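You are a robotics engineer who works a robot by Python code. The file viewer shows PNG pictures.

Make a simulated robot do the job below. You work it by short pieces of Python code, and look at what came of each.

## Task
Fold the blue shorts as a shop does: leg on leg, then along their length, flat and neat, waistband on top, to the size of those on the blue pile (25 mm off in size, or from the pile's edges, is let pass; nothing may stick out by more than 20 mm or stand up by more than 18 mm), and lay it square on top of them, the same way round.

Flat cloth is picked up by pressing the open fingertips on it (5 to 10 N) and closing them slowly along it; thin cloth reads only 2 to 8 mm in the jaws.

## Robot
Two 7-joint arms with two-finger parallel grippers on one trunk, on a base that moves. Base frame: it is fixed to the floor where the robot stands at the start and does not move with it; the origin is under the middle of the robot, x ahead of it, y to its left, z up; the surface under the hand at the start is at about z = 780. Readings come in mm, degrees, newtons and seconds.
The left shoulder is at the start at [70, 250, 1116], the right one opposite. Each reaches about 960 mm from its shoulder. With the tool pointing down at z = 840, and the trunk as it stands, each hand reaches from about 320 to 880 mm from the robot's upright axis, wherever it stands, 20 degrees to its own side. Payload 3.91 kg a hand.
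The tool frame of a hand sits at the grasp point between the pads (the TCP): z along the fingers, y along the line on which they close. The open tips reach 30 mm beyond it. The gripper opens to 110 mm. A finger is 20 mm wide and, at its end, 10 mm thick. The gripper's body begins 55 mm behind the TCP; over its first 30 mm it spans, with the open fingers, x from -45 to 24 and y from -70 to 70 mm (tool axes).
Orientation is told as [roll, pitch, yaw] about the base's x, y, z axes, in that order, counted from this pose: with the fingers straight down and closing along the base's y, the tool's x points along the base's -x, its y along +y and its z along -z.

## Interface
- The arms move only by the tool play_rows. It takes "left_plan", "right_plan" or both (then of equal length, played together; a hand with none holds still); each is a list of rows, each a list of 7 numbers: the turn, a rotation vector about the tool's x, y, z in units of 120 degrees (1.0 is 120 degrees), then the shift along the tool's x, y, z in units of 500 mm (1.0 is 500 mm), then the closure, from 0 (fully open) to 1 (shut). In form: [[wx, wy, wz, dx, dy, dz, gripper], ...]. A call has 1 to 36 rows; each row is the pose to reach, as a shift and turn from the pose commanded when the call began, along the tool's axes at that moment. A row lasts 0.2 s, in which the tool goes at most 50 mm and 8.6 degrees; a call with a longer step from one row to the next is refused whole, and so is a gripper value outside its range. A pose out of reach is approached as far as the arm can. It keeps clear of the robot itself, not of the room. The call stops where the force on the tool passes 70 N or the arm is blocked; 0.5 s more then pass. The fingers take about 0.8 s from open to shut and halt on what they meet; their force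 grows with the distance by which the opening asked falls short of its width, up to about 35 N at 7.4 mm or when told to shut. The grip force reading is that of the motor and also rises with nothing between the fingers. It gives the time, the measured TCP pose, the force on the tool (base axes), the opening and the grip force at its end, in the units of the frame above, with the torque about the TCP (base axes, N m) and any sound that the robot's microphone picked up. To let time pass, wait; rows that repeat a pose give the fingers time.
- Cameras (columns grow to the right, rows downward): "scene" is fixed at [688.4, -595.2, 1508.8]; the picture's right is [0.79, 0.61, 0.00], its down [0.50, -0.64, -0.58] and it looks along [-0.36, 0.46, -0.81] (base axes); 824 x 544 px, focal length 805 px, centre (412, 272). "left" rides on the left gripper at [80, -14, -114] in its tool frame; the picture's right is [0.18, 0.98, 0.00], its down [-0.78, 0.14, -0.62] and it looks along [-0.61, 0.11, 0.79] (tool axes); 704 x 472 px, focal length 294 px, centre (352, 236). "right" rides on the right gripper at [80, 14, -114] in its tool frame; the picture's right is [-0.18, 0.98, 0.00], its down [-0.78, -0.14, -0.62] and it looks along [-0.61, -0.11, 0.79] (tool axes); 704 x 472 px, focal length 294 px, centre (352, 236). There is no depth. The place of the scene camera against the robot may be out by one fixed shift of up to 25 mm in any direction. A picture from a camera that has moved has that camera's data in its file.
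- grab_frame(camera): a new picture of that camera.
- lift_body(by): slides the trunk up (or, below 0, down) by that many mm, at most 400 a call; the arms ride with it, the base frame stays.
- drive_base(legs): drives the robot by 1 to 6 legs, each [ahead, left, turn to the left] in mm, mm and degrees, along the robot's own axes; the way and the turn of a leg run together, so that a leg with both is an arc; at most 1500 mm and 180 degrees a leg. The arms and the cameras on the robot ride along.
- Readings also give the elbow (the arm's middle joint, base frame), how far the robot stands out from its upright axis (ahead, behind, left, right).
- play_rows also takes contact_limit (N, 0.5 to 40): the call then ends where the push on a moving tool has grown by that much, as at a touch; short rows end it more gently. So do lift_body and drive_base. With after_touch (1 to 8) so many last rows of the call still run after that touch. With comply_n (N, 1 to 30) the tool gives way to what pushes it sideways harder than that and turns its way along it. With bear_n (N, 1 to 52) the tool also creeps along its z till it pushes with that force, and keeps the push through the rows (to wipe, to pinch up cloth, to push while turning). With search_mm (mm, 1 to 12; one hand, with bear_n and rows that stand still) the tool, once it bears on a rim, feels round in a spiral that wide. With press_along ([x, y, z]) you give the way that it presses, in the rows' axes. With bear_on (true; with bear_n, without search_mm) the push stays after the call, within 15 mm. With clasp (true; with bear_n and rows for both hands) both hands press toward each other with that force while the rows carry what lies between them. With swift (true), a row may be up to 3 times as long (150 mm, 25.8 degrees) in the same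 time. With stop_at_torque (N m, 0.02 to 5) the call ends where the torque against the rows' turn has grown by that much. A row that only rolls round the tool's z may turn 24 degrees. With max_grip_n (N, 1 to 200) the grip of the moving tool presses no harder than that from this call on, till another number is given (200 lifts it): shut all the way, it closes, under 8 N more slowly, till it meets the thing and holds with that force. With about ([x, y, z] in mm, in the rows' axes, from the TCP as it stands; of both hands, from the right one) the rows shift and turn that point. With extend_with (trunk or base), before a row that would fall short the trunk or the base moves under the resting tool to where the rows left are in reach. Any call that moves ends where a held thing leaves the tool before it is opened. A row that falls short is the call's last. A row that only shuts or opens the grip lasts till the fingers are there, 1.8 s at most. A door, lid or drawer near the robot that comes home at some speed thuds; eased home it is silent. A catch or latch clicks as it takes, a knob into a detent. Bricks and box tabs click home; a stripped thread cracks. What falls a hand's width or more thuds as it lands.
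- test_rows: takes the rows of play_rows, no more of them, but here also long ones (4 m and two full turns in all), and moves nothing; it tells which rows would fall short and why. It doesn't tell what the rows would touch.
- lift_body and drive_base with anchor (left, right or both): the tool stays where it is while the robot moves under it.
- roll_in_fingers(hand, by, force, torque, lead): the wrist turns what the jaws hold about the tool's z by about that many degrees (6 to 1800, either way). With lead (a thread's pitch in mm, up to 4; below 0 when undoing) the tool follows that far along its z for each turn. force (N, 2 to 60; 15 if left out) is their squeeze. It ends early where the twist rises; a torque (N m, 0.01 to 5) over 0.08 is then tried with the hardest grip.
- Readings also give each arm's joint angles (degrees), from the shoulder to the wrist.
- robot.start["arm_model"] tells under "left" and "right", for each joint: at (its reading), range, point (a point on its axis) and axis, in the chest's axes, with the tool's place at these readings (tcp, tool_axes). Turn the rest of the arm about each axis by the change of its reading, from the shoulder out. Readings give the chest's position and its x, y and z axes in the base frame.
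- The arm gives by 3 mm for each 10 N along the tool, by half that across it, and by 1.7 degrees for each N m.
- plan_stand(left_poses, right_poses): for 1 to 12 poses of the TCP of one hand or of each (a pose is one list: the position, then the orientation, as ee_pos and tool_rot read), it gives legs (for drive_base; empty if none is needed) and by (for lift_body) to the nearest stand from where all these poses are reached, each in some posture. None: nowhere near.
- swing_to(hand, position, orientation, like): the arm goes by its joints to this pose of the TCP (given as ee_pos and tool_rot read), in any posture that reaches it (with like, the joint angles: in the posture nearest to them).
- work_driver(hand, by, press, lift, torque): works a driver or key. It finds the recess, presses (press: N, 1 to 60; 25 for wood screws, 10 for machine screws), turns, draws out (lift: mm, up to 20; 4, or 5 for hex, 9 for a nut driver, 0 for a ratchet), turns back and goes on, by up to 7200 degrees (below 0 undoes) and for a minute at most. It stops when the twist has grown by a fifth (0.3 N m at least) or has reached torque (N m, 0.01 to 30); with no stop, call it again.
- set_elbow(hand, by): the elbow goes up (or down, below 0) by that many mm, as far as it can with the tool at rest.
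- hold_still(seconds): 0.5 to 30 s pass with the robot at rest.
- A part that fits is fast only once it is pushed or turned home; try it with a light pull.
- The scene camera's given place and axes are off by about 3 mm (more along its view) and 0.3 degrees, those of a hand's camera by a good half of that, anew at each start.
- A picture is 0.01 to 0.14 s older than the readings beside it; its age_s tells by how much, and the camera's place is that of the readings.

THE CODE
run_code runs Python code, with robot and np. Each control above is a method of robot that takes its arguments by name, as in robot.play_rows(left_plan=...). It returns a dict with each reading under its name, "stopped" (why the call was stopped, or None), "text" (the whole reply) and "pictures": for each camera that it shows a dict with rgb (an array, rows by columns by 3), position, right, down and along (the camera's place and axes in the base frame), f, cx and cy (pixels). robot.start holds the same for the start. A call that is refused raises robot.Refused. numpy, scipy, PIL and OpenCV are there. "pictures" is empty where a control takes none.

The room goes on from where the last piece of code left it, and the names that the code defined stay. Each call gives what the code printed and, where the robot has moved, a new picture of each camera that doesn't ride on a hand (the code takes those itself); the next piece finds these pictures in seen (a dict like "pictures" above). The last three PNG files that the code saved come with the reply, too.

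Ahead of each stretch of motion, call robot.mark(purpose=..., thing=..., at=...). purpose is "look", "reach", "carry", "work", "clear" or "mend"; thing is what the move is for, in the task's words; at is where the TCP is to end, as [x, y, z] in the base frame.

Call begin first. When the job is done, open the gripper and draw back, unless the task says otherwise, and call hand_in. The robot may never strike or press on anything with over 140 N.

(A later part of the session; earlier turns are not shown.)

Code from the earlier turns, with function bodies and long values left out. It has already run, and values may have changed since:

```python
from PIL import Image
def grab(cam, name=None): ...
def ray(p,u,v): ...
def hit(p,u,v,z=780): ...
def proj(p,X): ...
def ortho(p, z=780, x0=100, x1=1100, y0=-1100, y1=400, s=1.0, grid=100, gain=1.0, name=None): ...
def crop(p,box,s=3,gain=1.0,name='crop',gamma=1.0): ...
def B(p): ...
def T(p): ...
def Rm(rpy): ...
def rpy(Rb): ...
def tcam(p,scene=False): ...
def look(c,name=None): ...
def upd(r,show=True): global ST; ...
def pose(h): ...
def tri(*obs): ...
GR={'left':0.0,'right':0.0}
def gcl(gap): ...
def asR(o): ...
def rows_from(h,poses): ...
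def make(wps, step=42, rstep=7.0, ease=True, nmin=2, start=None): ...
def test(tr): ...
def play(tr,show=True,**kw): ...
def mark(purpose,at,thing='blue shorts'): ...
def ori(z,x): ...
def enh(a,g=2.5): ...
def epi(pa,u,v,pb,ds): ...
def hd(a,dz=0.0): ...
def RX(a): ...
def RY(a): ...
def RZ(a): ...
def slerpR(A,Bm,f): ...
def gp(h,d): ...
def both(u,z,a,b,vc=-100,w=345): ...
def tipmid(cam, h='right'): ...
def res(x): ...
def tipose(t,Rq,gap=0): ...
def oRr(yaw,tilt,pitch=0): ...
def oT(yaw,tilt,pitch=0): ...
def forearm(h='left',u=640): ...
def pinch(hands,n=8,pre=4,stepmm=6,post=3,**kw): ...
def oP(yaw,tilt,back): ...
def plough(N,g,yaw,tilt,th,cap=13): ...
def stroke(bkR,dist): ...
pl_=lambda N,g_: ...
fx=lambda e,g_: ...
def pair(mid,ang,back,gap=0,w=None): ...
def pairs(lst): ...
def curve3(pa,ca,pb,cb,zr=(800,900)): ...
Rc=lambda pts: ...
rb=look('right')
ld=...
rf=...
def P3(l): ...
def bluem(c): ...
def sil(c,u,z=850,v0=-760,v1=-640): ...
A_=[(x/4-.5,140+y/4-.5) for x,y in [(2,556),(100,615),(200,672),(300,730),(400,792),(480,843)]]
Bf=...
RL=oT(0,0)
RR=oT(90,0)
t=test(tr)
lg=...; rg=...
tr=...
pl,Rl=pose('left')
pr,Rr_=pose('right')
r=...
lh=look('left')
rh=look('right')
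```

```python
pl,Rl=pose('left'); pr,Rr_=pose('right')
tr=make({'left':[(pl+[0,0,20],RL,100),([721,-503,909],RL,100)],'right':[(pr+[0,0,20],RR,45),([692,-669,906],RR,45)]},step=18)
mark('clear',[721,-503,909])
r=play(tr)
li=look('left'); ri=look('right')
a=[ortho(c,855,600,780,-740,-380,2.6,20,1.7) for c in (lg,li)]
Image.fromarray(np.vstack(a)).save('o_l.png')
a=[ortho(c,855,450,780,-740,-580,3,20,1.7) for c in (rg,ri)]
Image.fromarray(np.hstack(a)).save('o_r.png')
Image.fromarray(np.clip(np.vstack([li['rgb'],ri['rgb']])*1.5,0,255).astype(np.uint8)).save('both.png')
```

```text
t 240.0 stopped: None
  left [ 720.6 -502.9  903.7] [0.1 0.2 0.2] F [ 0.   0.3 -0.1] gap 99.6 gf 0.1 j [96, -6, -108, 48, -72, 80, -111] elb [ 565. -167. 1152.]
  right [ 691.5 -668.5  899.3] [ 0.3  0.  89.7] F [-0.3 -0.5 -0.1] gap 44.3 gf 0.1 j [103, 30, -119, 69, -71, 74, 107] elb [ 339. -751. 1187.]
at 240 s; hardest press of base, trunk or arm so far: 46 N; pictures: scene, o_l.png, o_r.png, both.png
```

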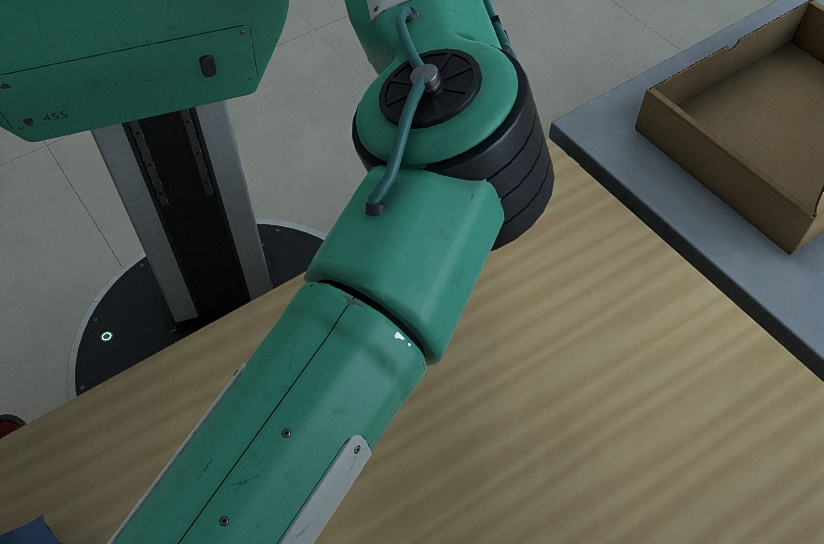

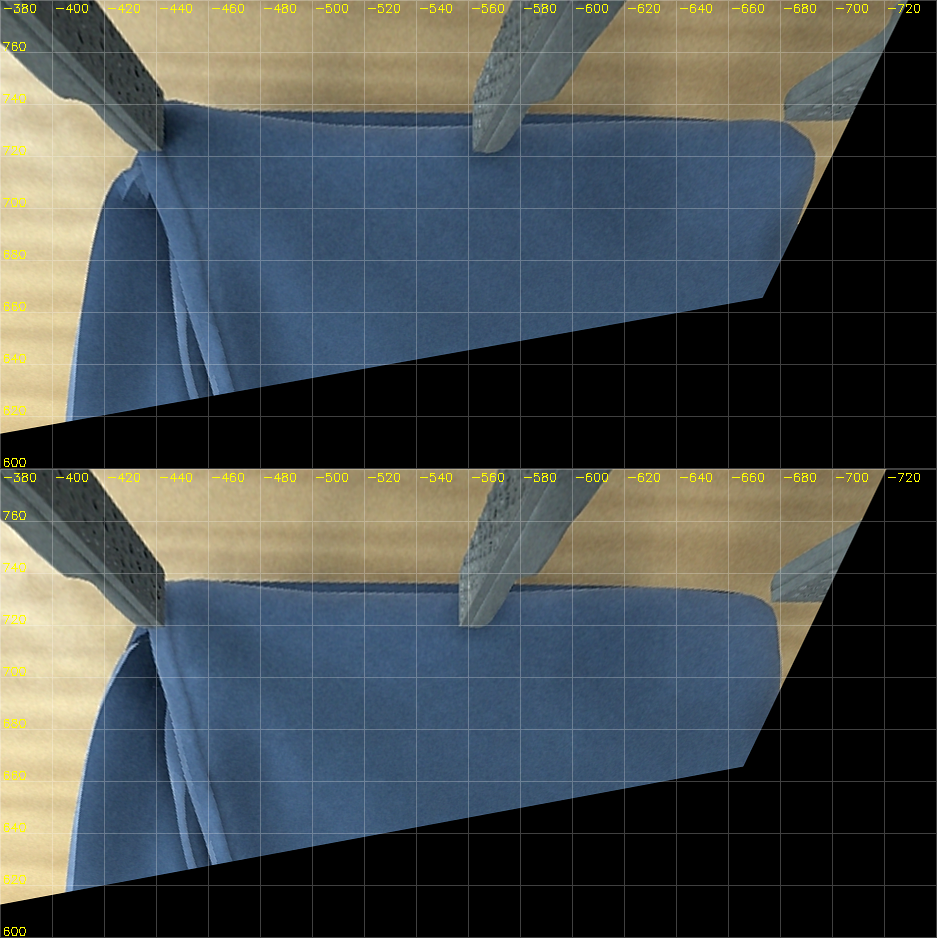

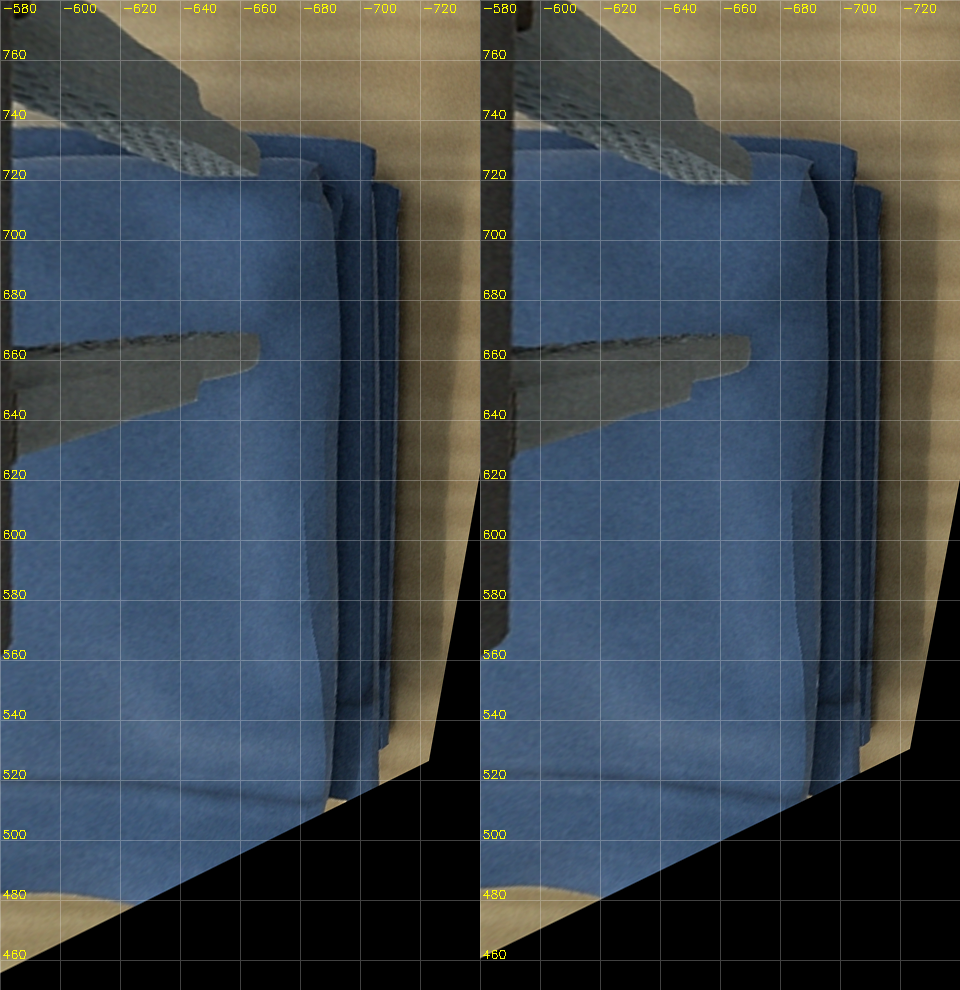

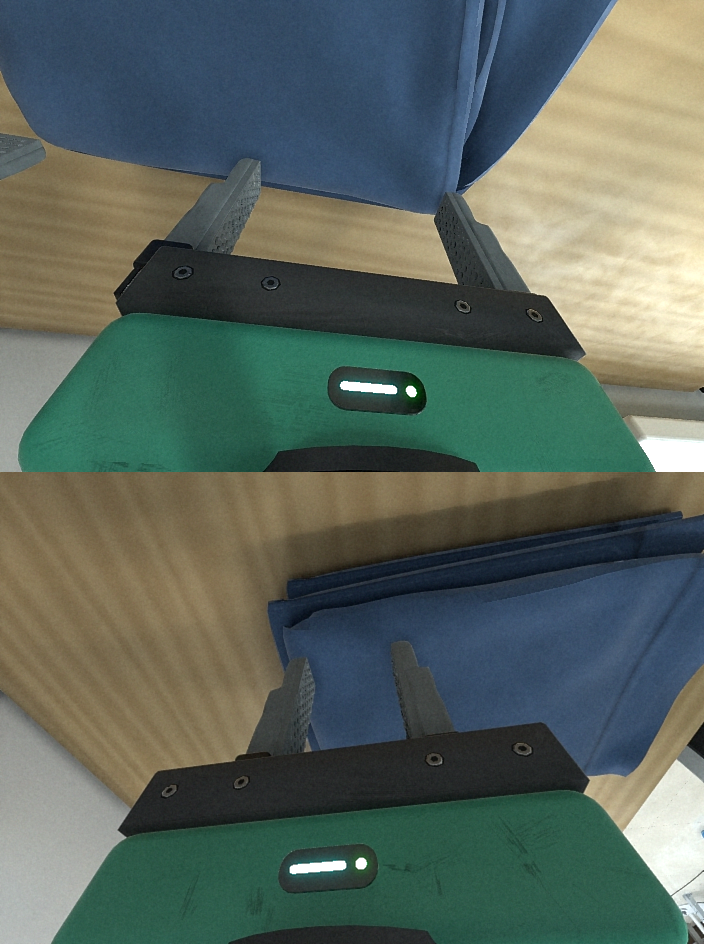

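```python
out=[]
for z in (840,850,860):
    out.append(np.hstack([ortho(c,z,500,750,-520,-380,1.7,20,1.8) for c in (ld,lg,li,rf)]))
Image.fromarray(np.vstack(out)).save('o_m.png')
crop(li,(400,0,640,230),4,1.7,'c1')
```

```text
at 240 s; hardest press of base, trunk or arm so far: 46 N; pictures: o_m.png, c1.png
```

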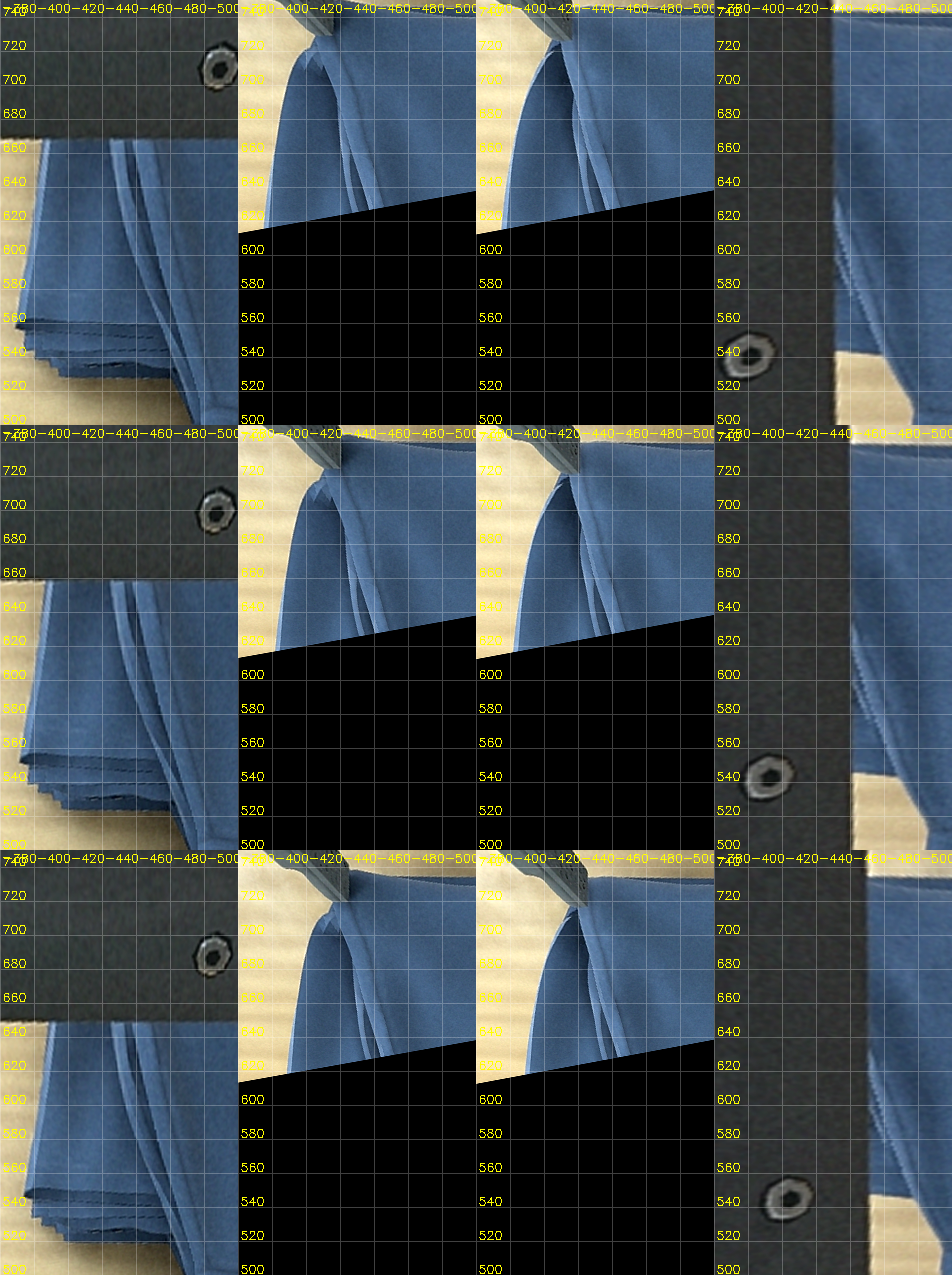

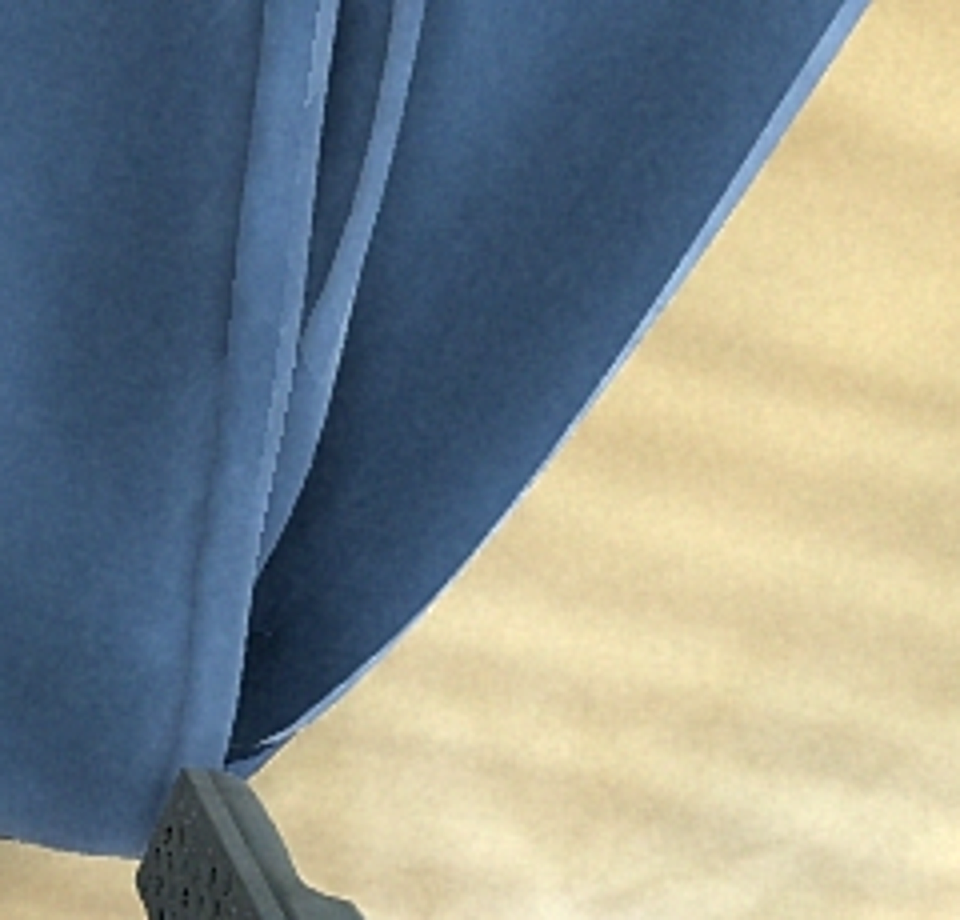

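```python
out=[]
for z in (850,860):
    out.append(np.hstack([ortho(c,z,570,690,-500,-430,4.5,10,2.0) for c in (ld,lg,li,rf)]))
Image.fromarray(np.vstack(out)).save('o_m.png')
```

```text
at 240 s; hardest press of base, trunk or arm so far: 46 N; pictures: o_m.png
```

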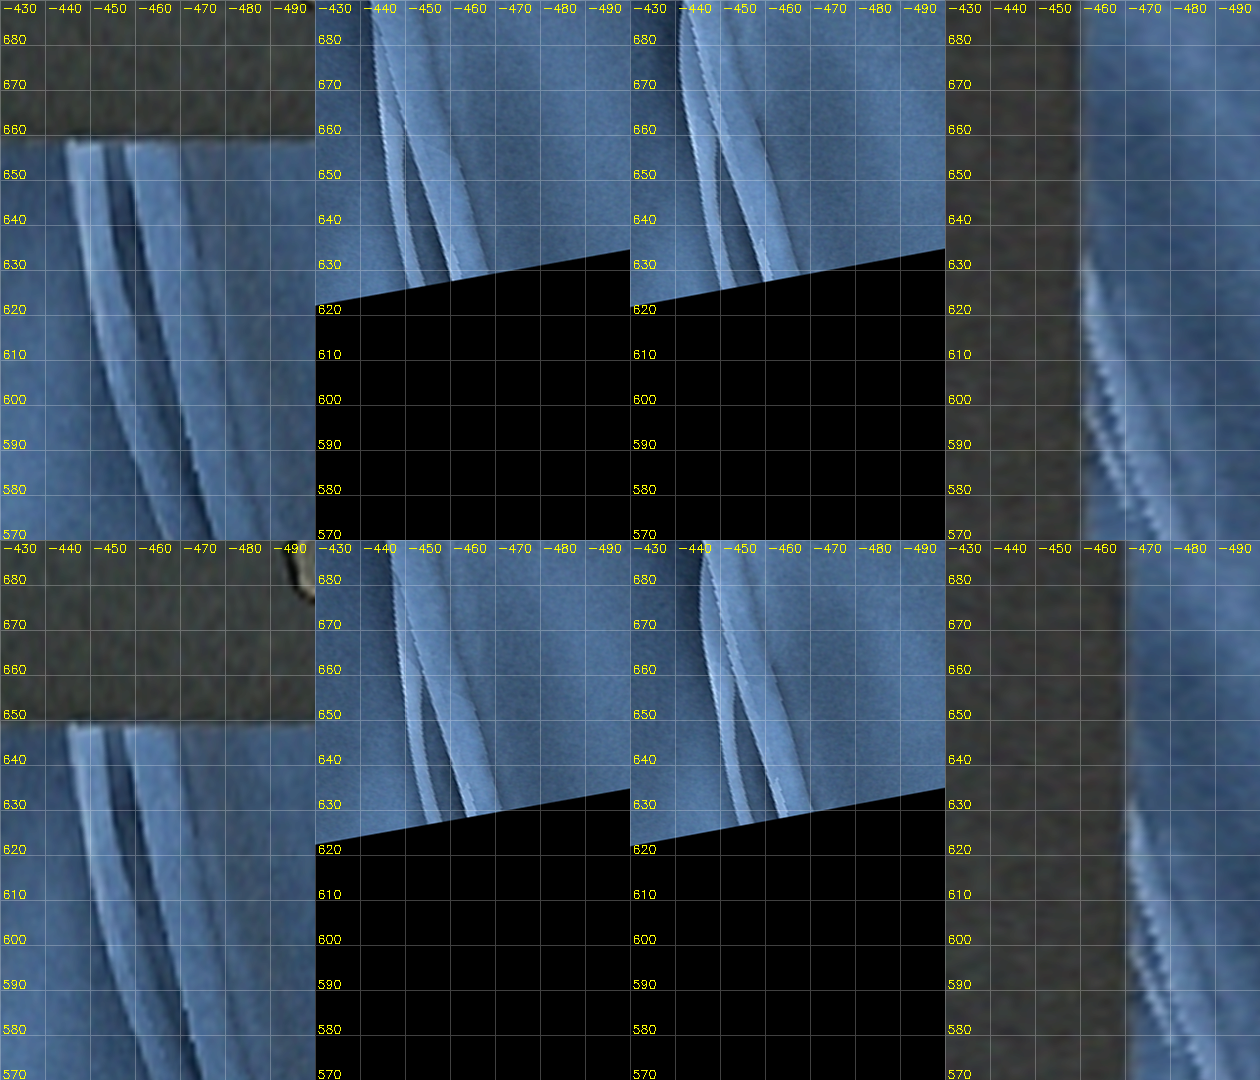

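```python
RL2=oT(76,0); RR2=oP(90,-3,-2)
print(RL2[:,1],RR2[:,1])
tr1=make({'left':[tipose([680,-480,890],oT(38,0),80),tipose([642,-463,876],RL2,55)],
          'right':[tipose([610,-668,886],RR,70),tipose([528,-668,872],RR2,90)]},step=36,rstep=7.5,ease=False)
st={h:tr1[h][-1] for h in tr1}
tr2=make({'left':[tipose([642,-463,862],RL2,55),tipose([642,-463,849],RL2,55)],
          'right':[tipose([528,-668,857],RR2,90),tipose([527,-669,842],RR2,90)]},step=10,start=st)
tr={h:tr1[h]+tr2[h] for h in tr1}
t=test(tr); print(t['text'][:300])
if 'every row' in t['text']:
    mark('work',tr['right'][-1][0])
    r=play(tr)
    pl,Rl=pose('left'); pr,Rr_=pose('right')
    if not r.get('stopped'):
        r=play({'left':[(pl,Rl,GR['left'])]*8,'right':[(pr,Rr_,GR['right'])]*8},bear_n=14)
    print(gp('left',30),gp('right',30))
    lj=look('left'); rj=look('right')
    Image.fromarray(np.clip(np.vstack([lj['rgb'],rj['rgb']])*1.5,0,255).astype(np.uint8)).save('both.png')
    ortho(lj,850,440,820,-740,-340,2.2,20,1.7,'o_l')
    ortho(rj,850,440,820,-740,-340,2.2,20,1.7,'o_r')
    print(lj['position'],rj['position'])
```

```text
[-0.97029573  0.2419219   0.        ] [-9.99390827e-01  2.22044605e-16 -3.48994967e-02]
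16 rows: every row is in reach
every row is in reach
t 243.6 stopped: None
  left [ 642.1 -462.6  878.9] [ 0.2  0.2 75.7] F [-0.   0.4  0.5] gap 54.5 gf 0.0 j [102, 2, -116, 74, -70, 70, -21] elb [ 579. -114. 1192.]
  right [ 526.  -670.6  872.3] [-2.  -2.6 90.1] F [-0.5 -0.3  0.4] gap 90.2 gf 0.0 j [110, 52, -125, 105, -81, 66, 120] elb [ 207. -837. 1193.]
t 245.3 stopped: None
  left [ 642.1 -462.7  867.8] [-0.7  0.2 75.8] F [ 0.6  1.2 14.4] gap 54.5 gf 0.0 j [102, 1, -116, 74, -71, 68, -20] elb [ 580. -117. 1186.]
  right [ 526.2 -669.9  861.1] [-1.9 -2.8 90.4] F [-0.2 -3.1 13.9] gap 90.2 gf 0.1 j [109, 52, -125, 104, -82, 65, 120] elb [ 212. -836. 1187.]
[ 642.38374629 -462.89234404  837.80242167] [ 527.22479835 -668.45584758  831.15228971]
[ 634.62271232 -542.18472221  981.2       ] [ 508.47487077 -754.66253769  970.4       ]
at 245 s; hardest press of base, trunk or arm so far: 46 N; pictures: scene, both.png, o_l.png, o_r.png
```

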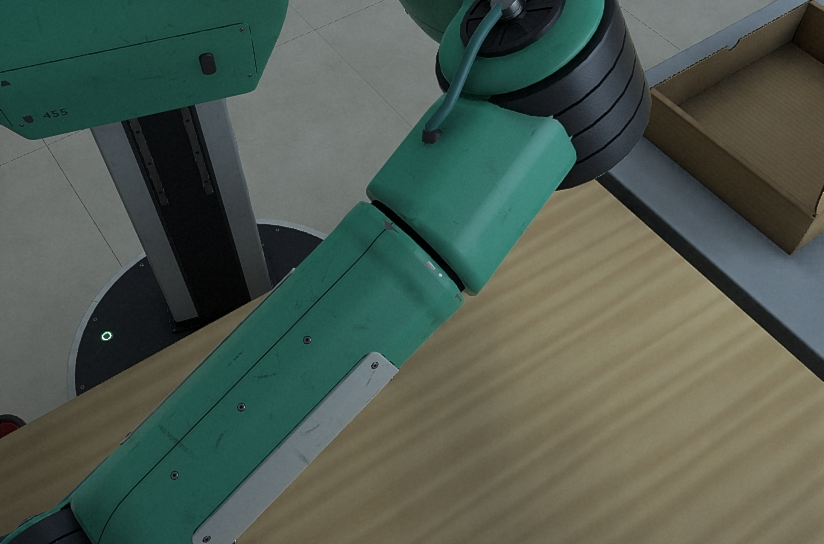

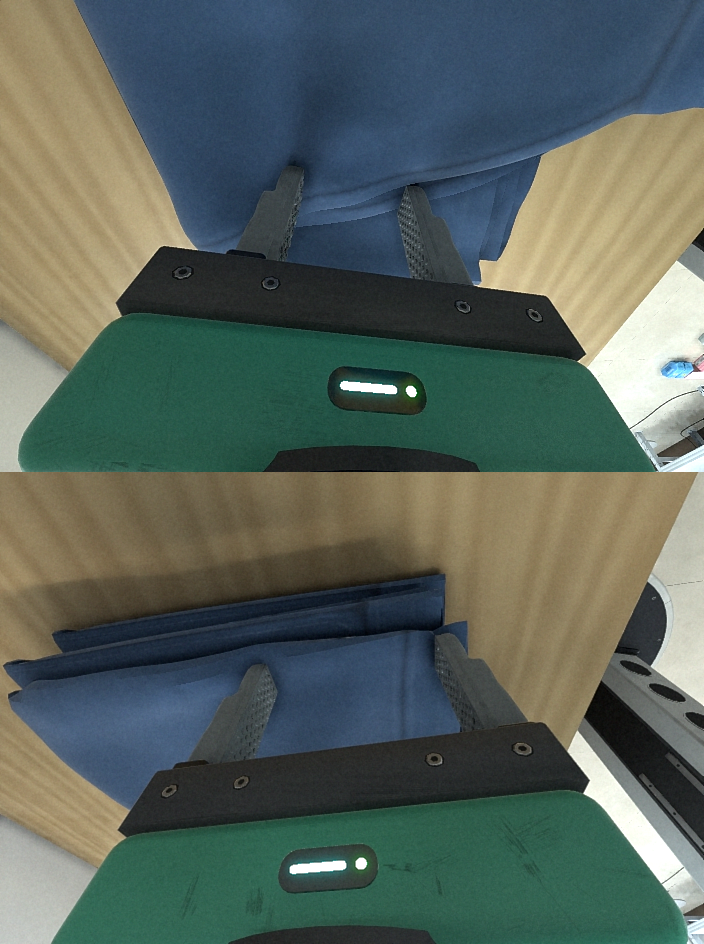

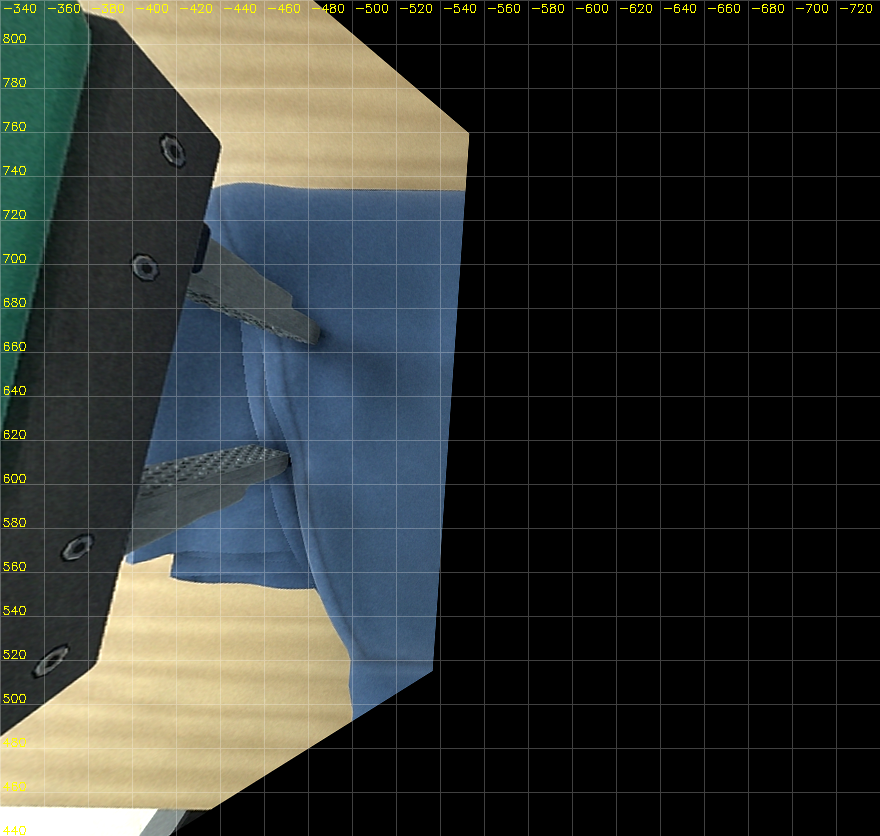

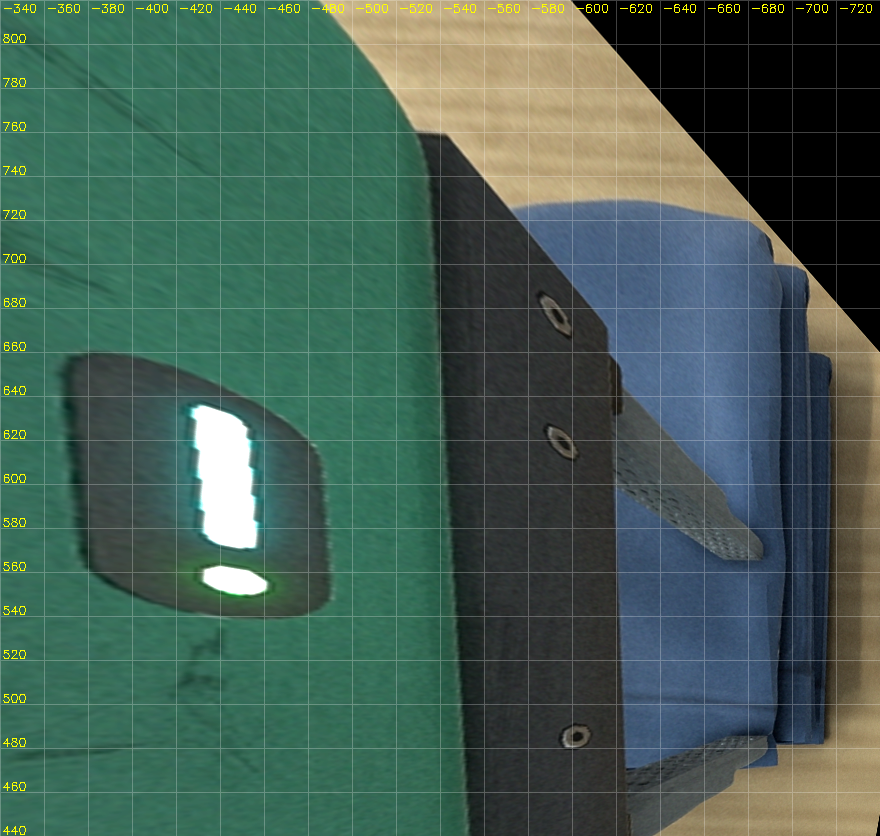

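```python
pl,Rl=pose('left'); pr,Rr_=pose('right')
tr=make({'left':[(pl+[0,3,24],Rl,55),(pl+[-8,8,62],oT(68,0),70),([505,-450,1020],oT(0,0),110)],
         'right':[(pr+[0,0,24],Rr_,90),(pr+[6,-2,66],oT(90,-2),98),([600,-680,1040],oT(90,0),110)]},step=34)
t=test(tr); print(t['text'][:300])
if 'every row' in t['text']:
    mark('clear',[600,-680,1040])
    r=play(tr)
    lk=look('left'); rk=look('right'); sk=look('scene')
    Image.fromarray(np.clip(np.vstack([lk['rgb'],rk['rgb']])*1.4,0,255).astype(np.uint8)).save('both.png')
    ortho(lk,845,420,820,-760,-320,2.0,20,1.7,'o_l')
    ortho(rk,845,420,820,-760,-320,2.0,20,1.7,'o_r')
    print(lk['position'],rk['position'])
```

```text
14 rows: every row is in reach
every row is in reach
t 248.6 stopped: None
  left [ 506.7 -450.2 1015.9] [0.4 0.6 0.1] F [0.  0.5 0.1] gap 108.5 gf 0.0 j [111, 5, -99, 95, -69, 82, -77] elb [ 569.  -87. 1254.]
  right [ 600.5 -680.6 1034.5] [ 0.  -0.2 89.9] F [-0.6 -0.2  0.1] gap 109.1 gf 0.1 j [119, 43, -117, 87, -69, 85, 112] elb [ 246. -798. 1254.]
[ 427.6063109  -465.10645327 1129.6       ] [ 585.46595191 -760.01636111 1147.9       ]
at 249 s; hardest press of base, trunk or arm so far: 46 N; pictures: scene, both.png, o_l.png, o_r.png
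```

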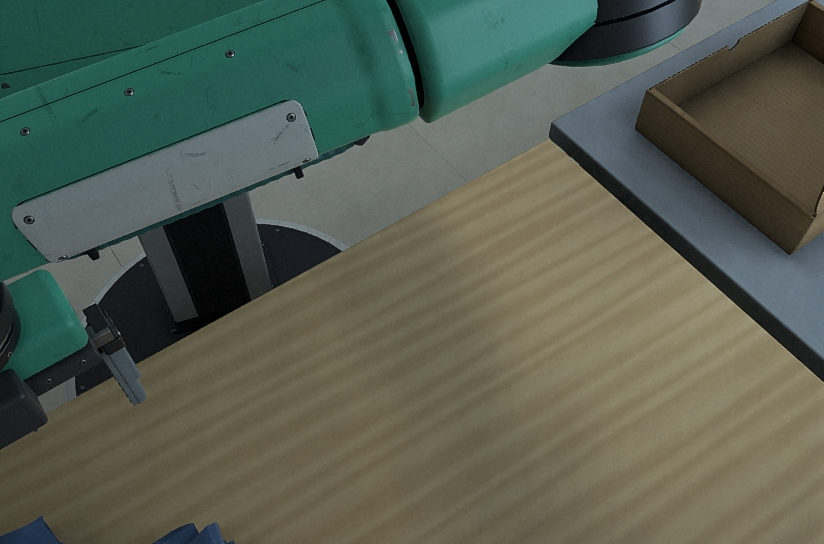

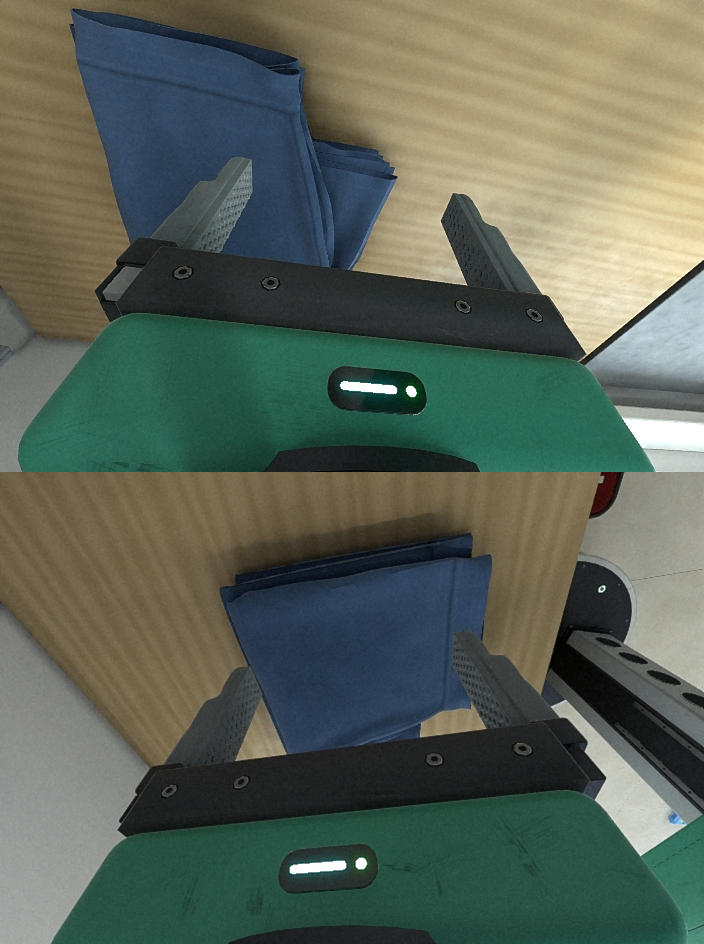

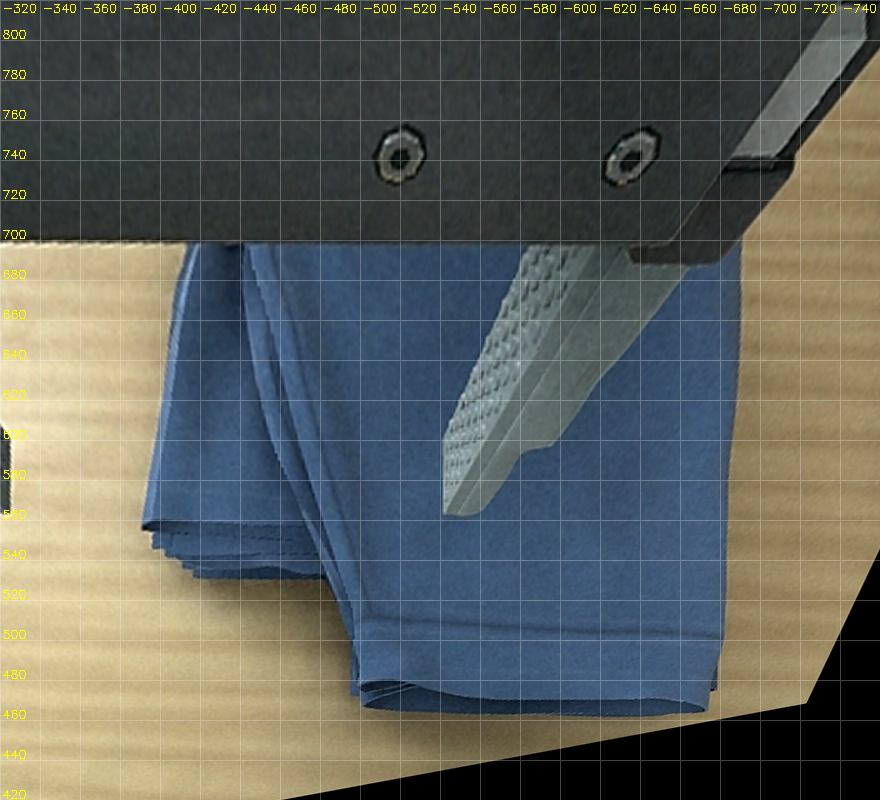

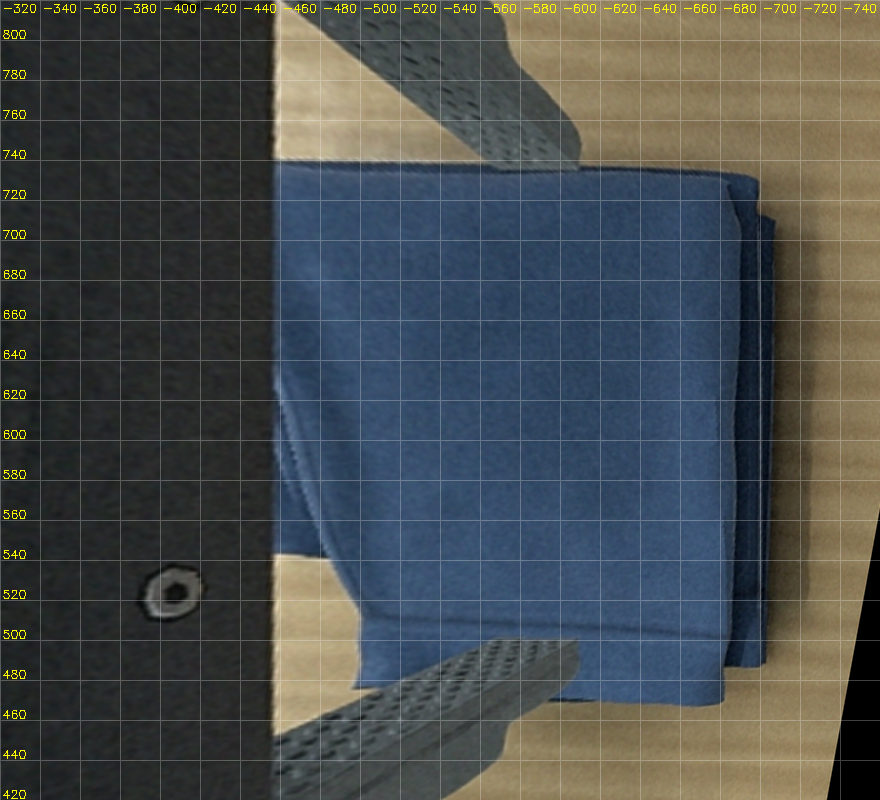

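```python
out=[]
for z in (845,855):
    out.append(np.hstack([ortho(c,z,550,720,-500,-380,3.2,10,2.0) for c in (lk,li,rk)]))
Image.fromarray(np.vstack(out)).save('o_m.png')
out=[]
for z in (838,848):
    out.append(np.vstack([ortho(c,z,450,530,-700,-480,3.0,10,2.0) for c in (lk,rk)]))
Image.fromarray(np.hstack(out)).save('o_w.png')
```

```text
at 249 s; hardest press of base, trunk or arm so far: 46 N; pictures: o_m.png, o_w.png
```

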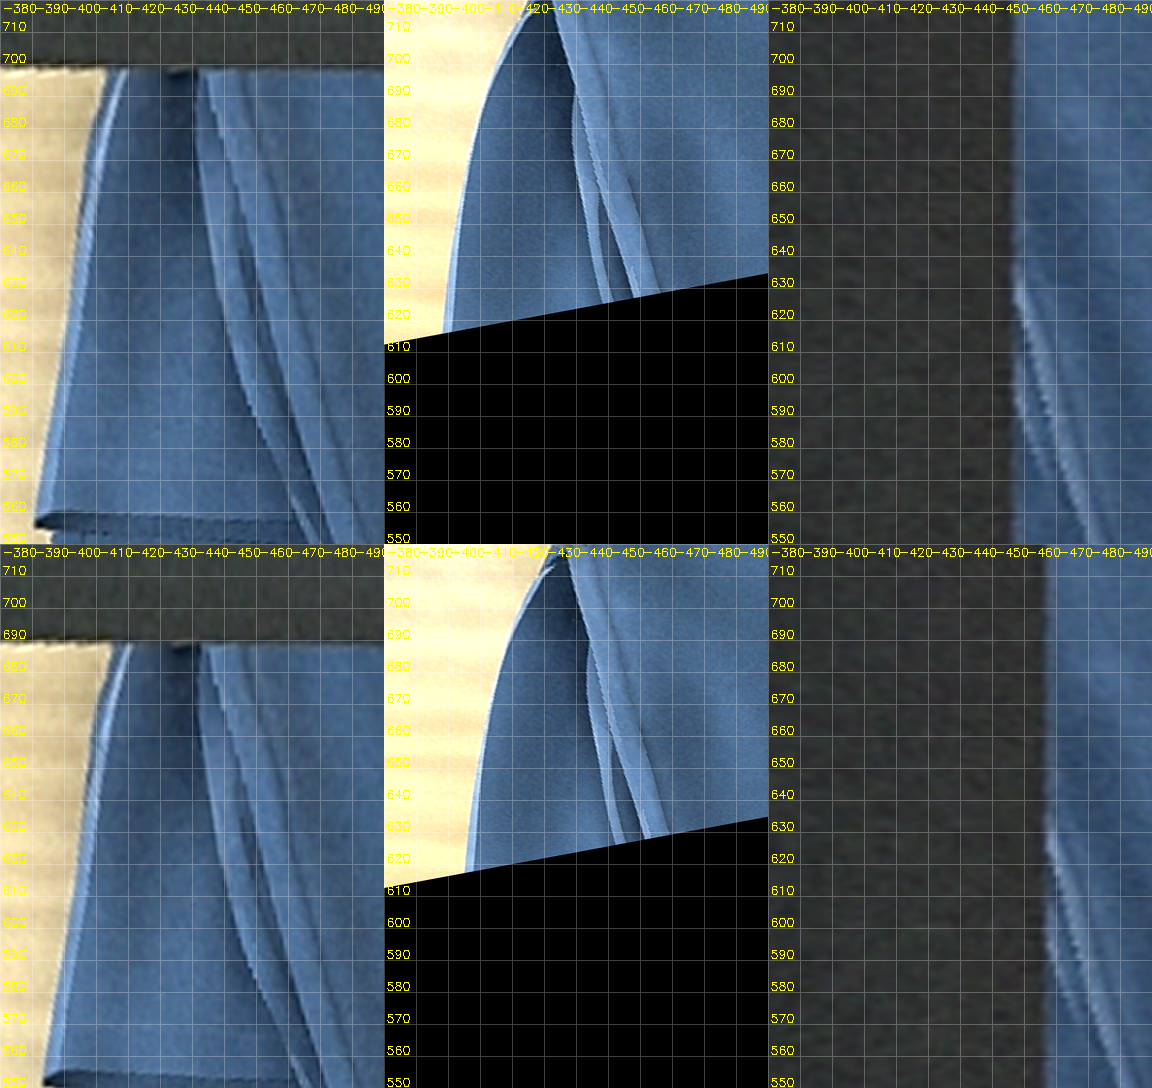

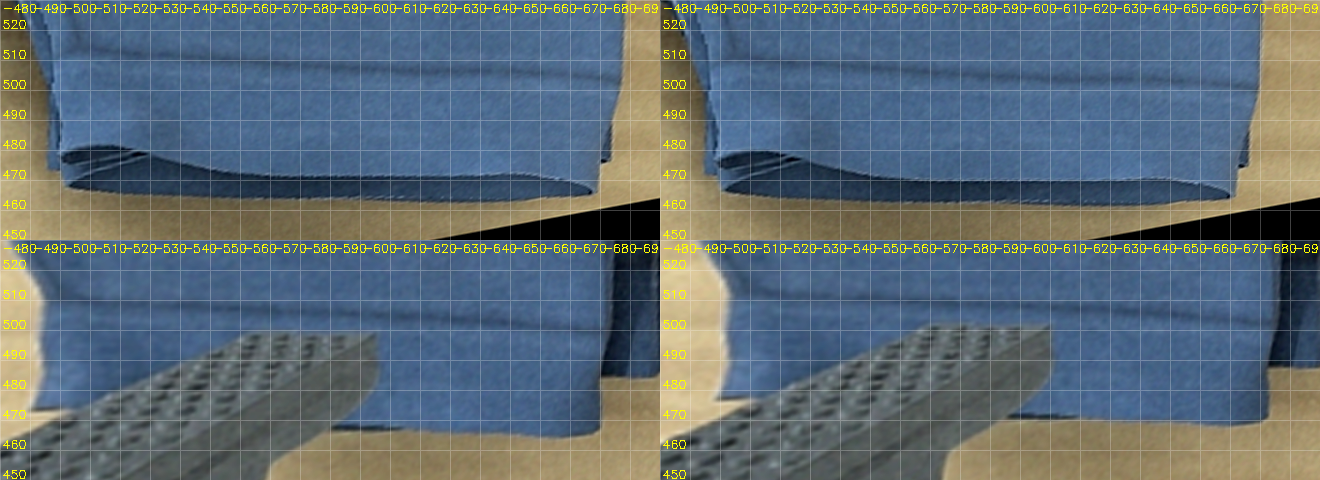

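Request:
hand_in()

```text
Handed in.
```

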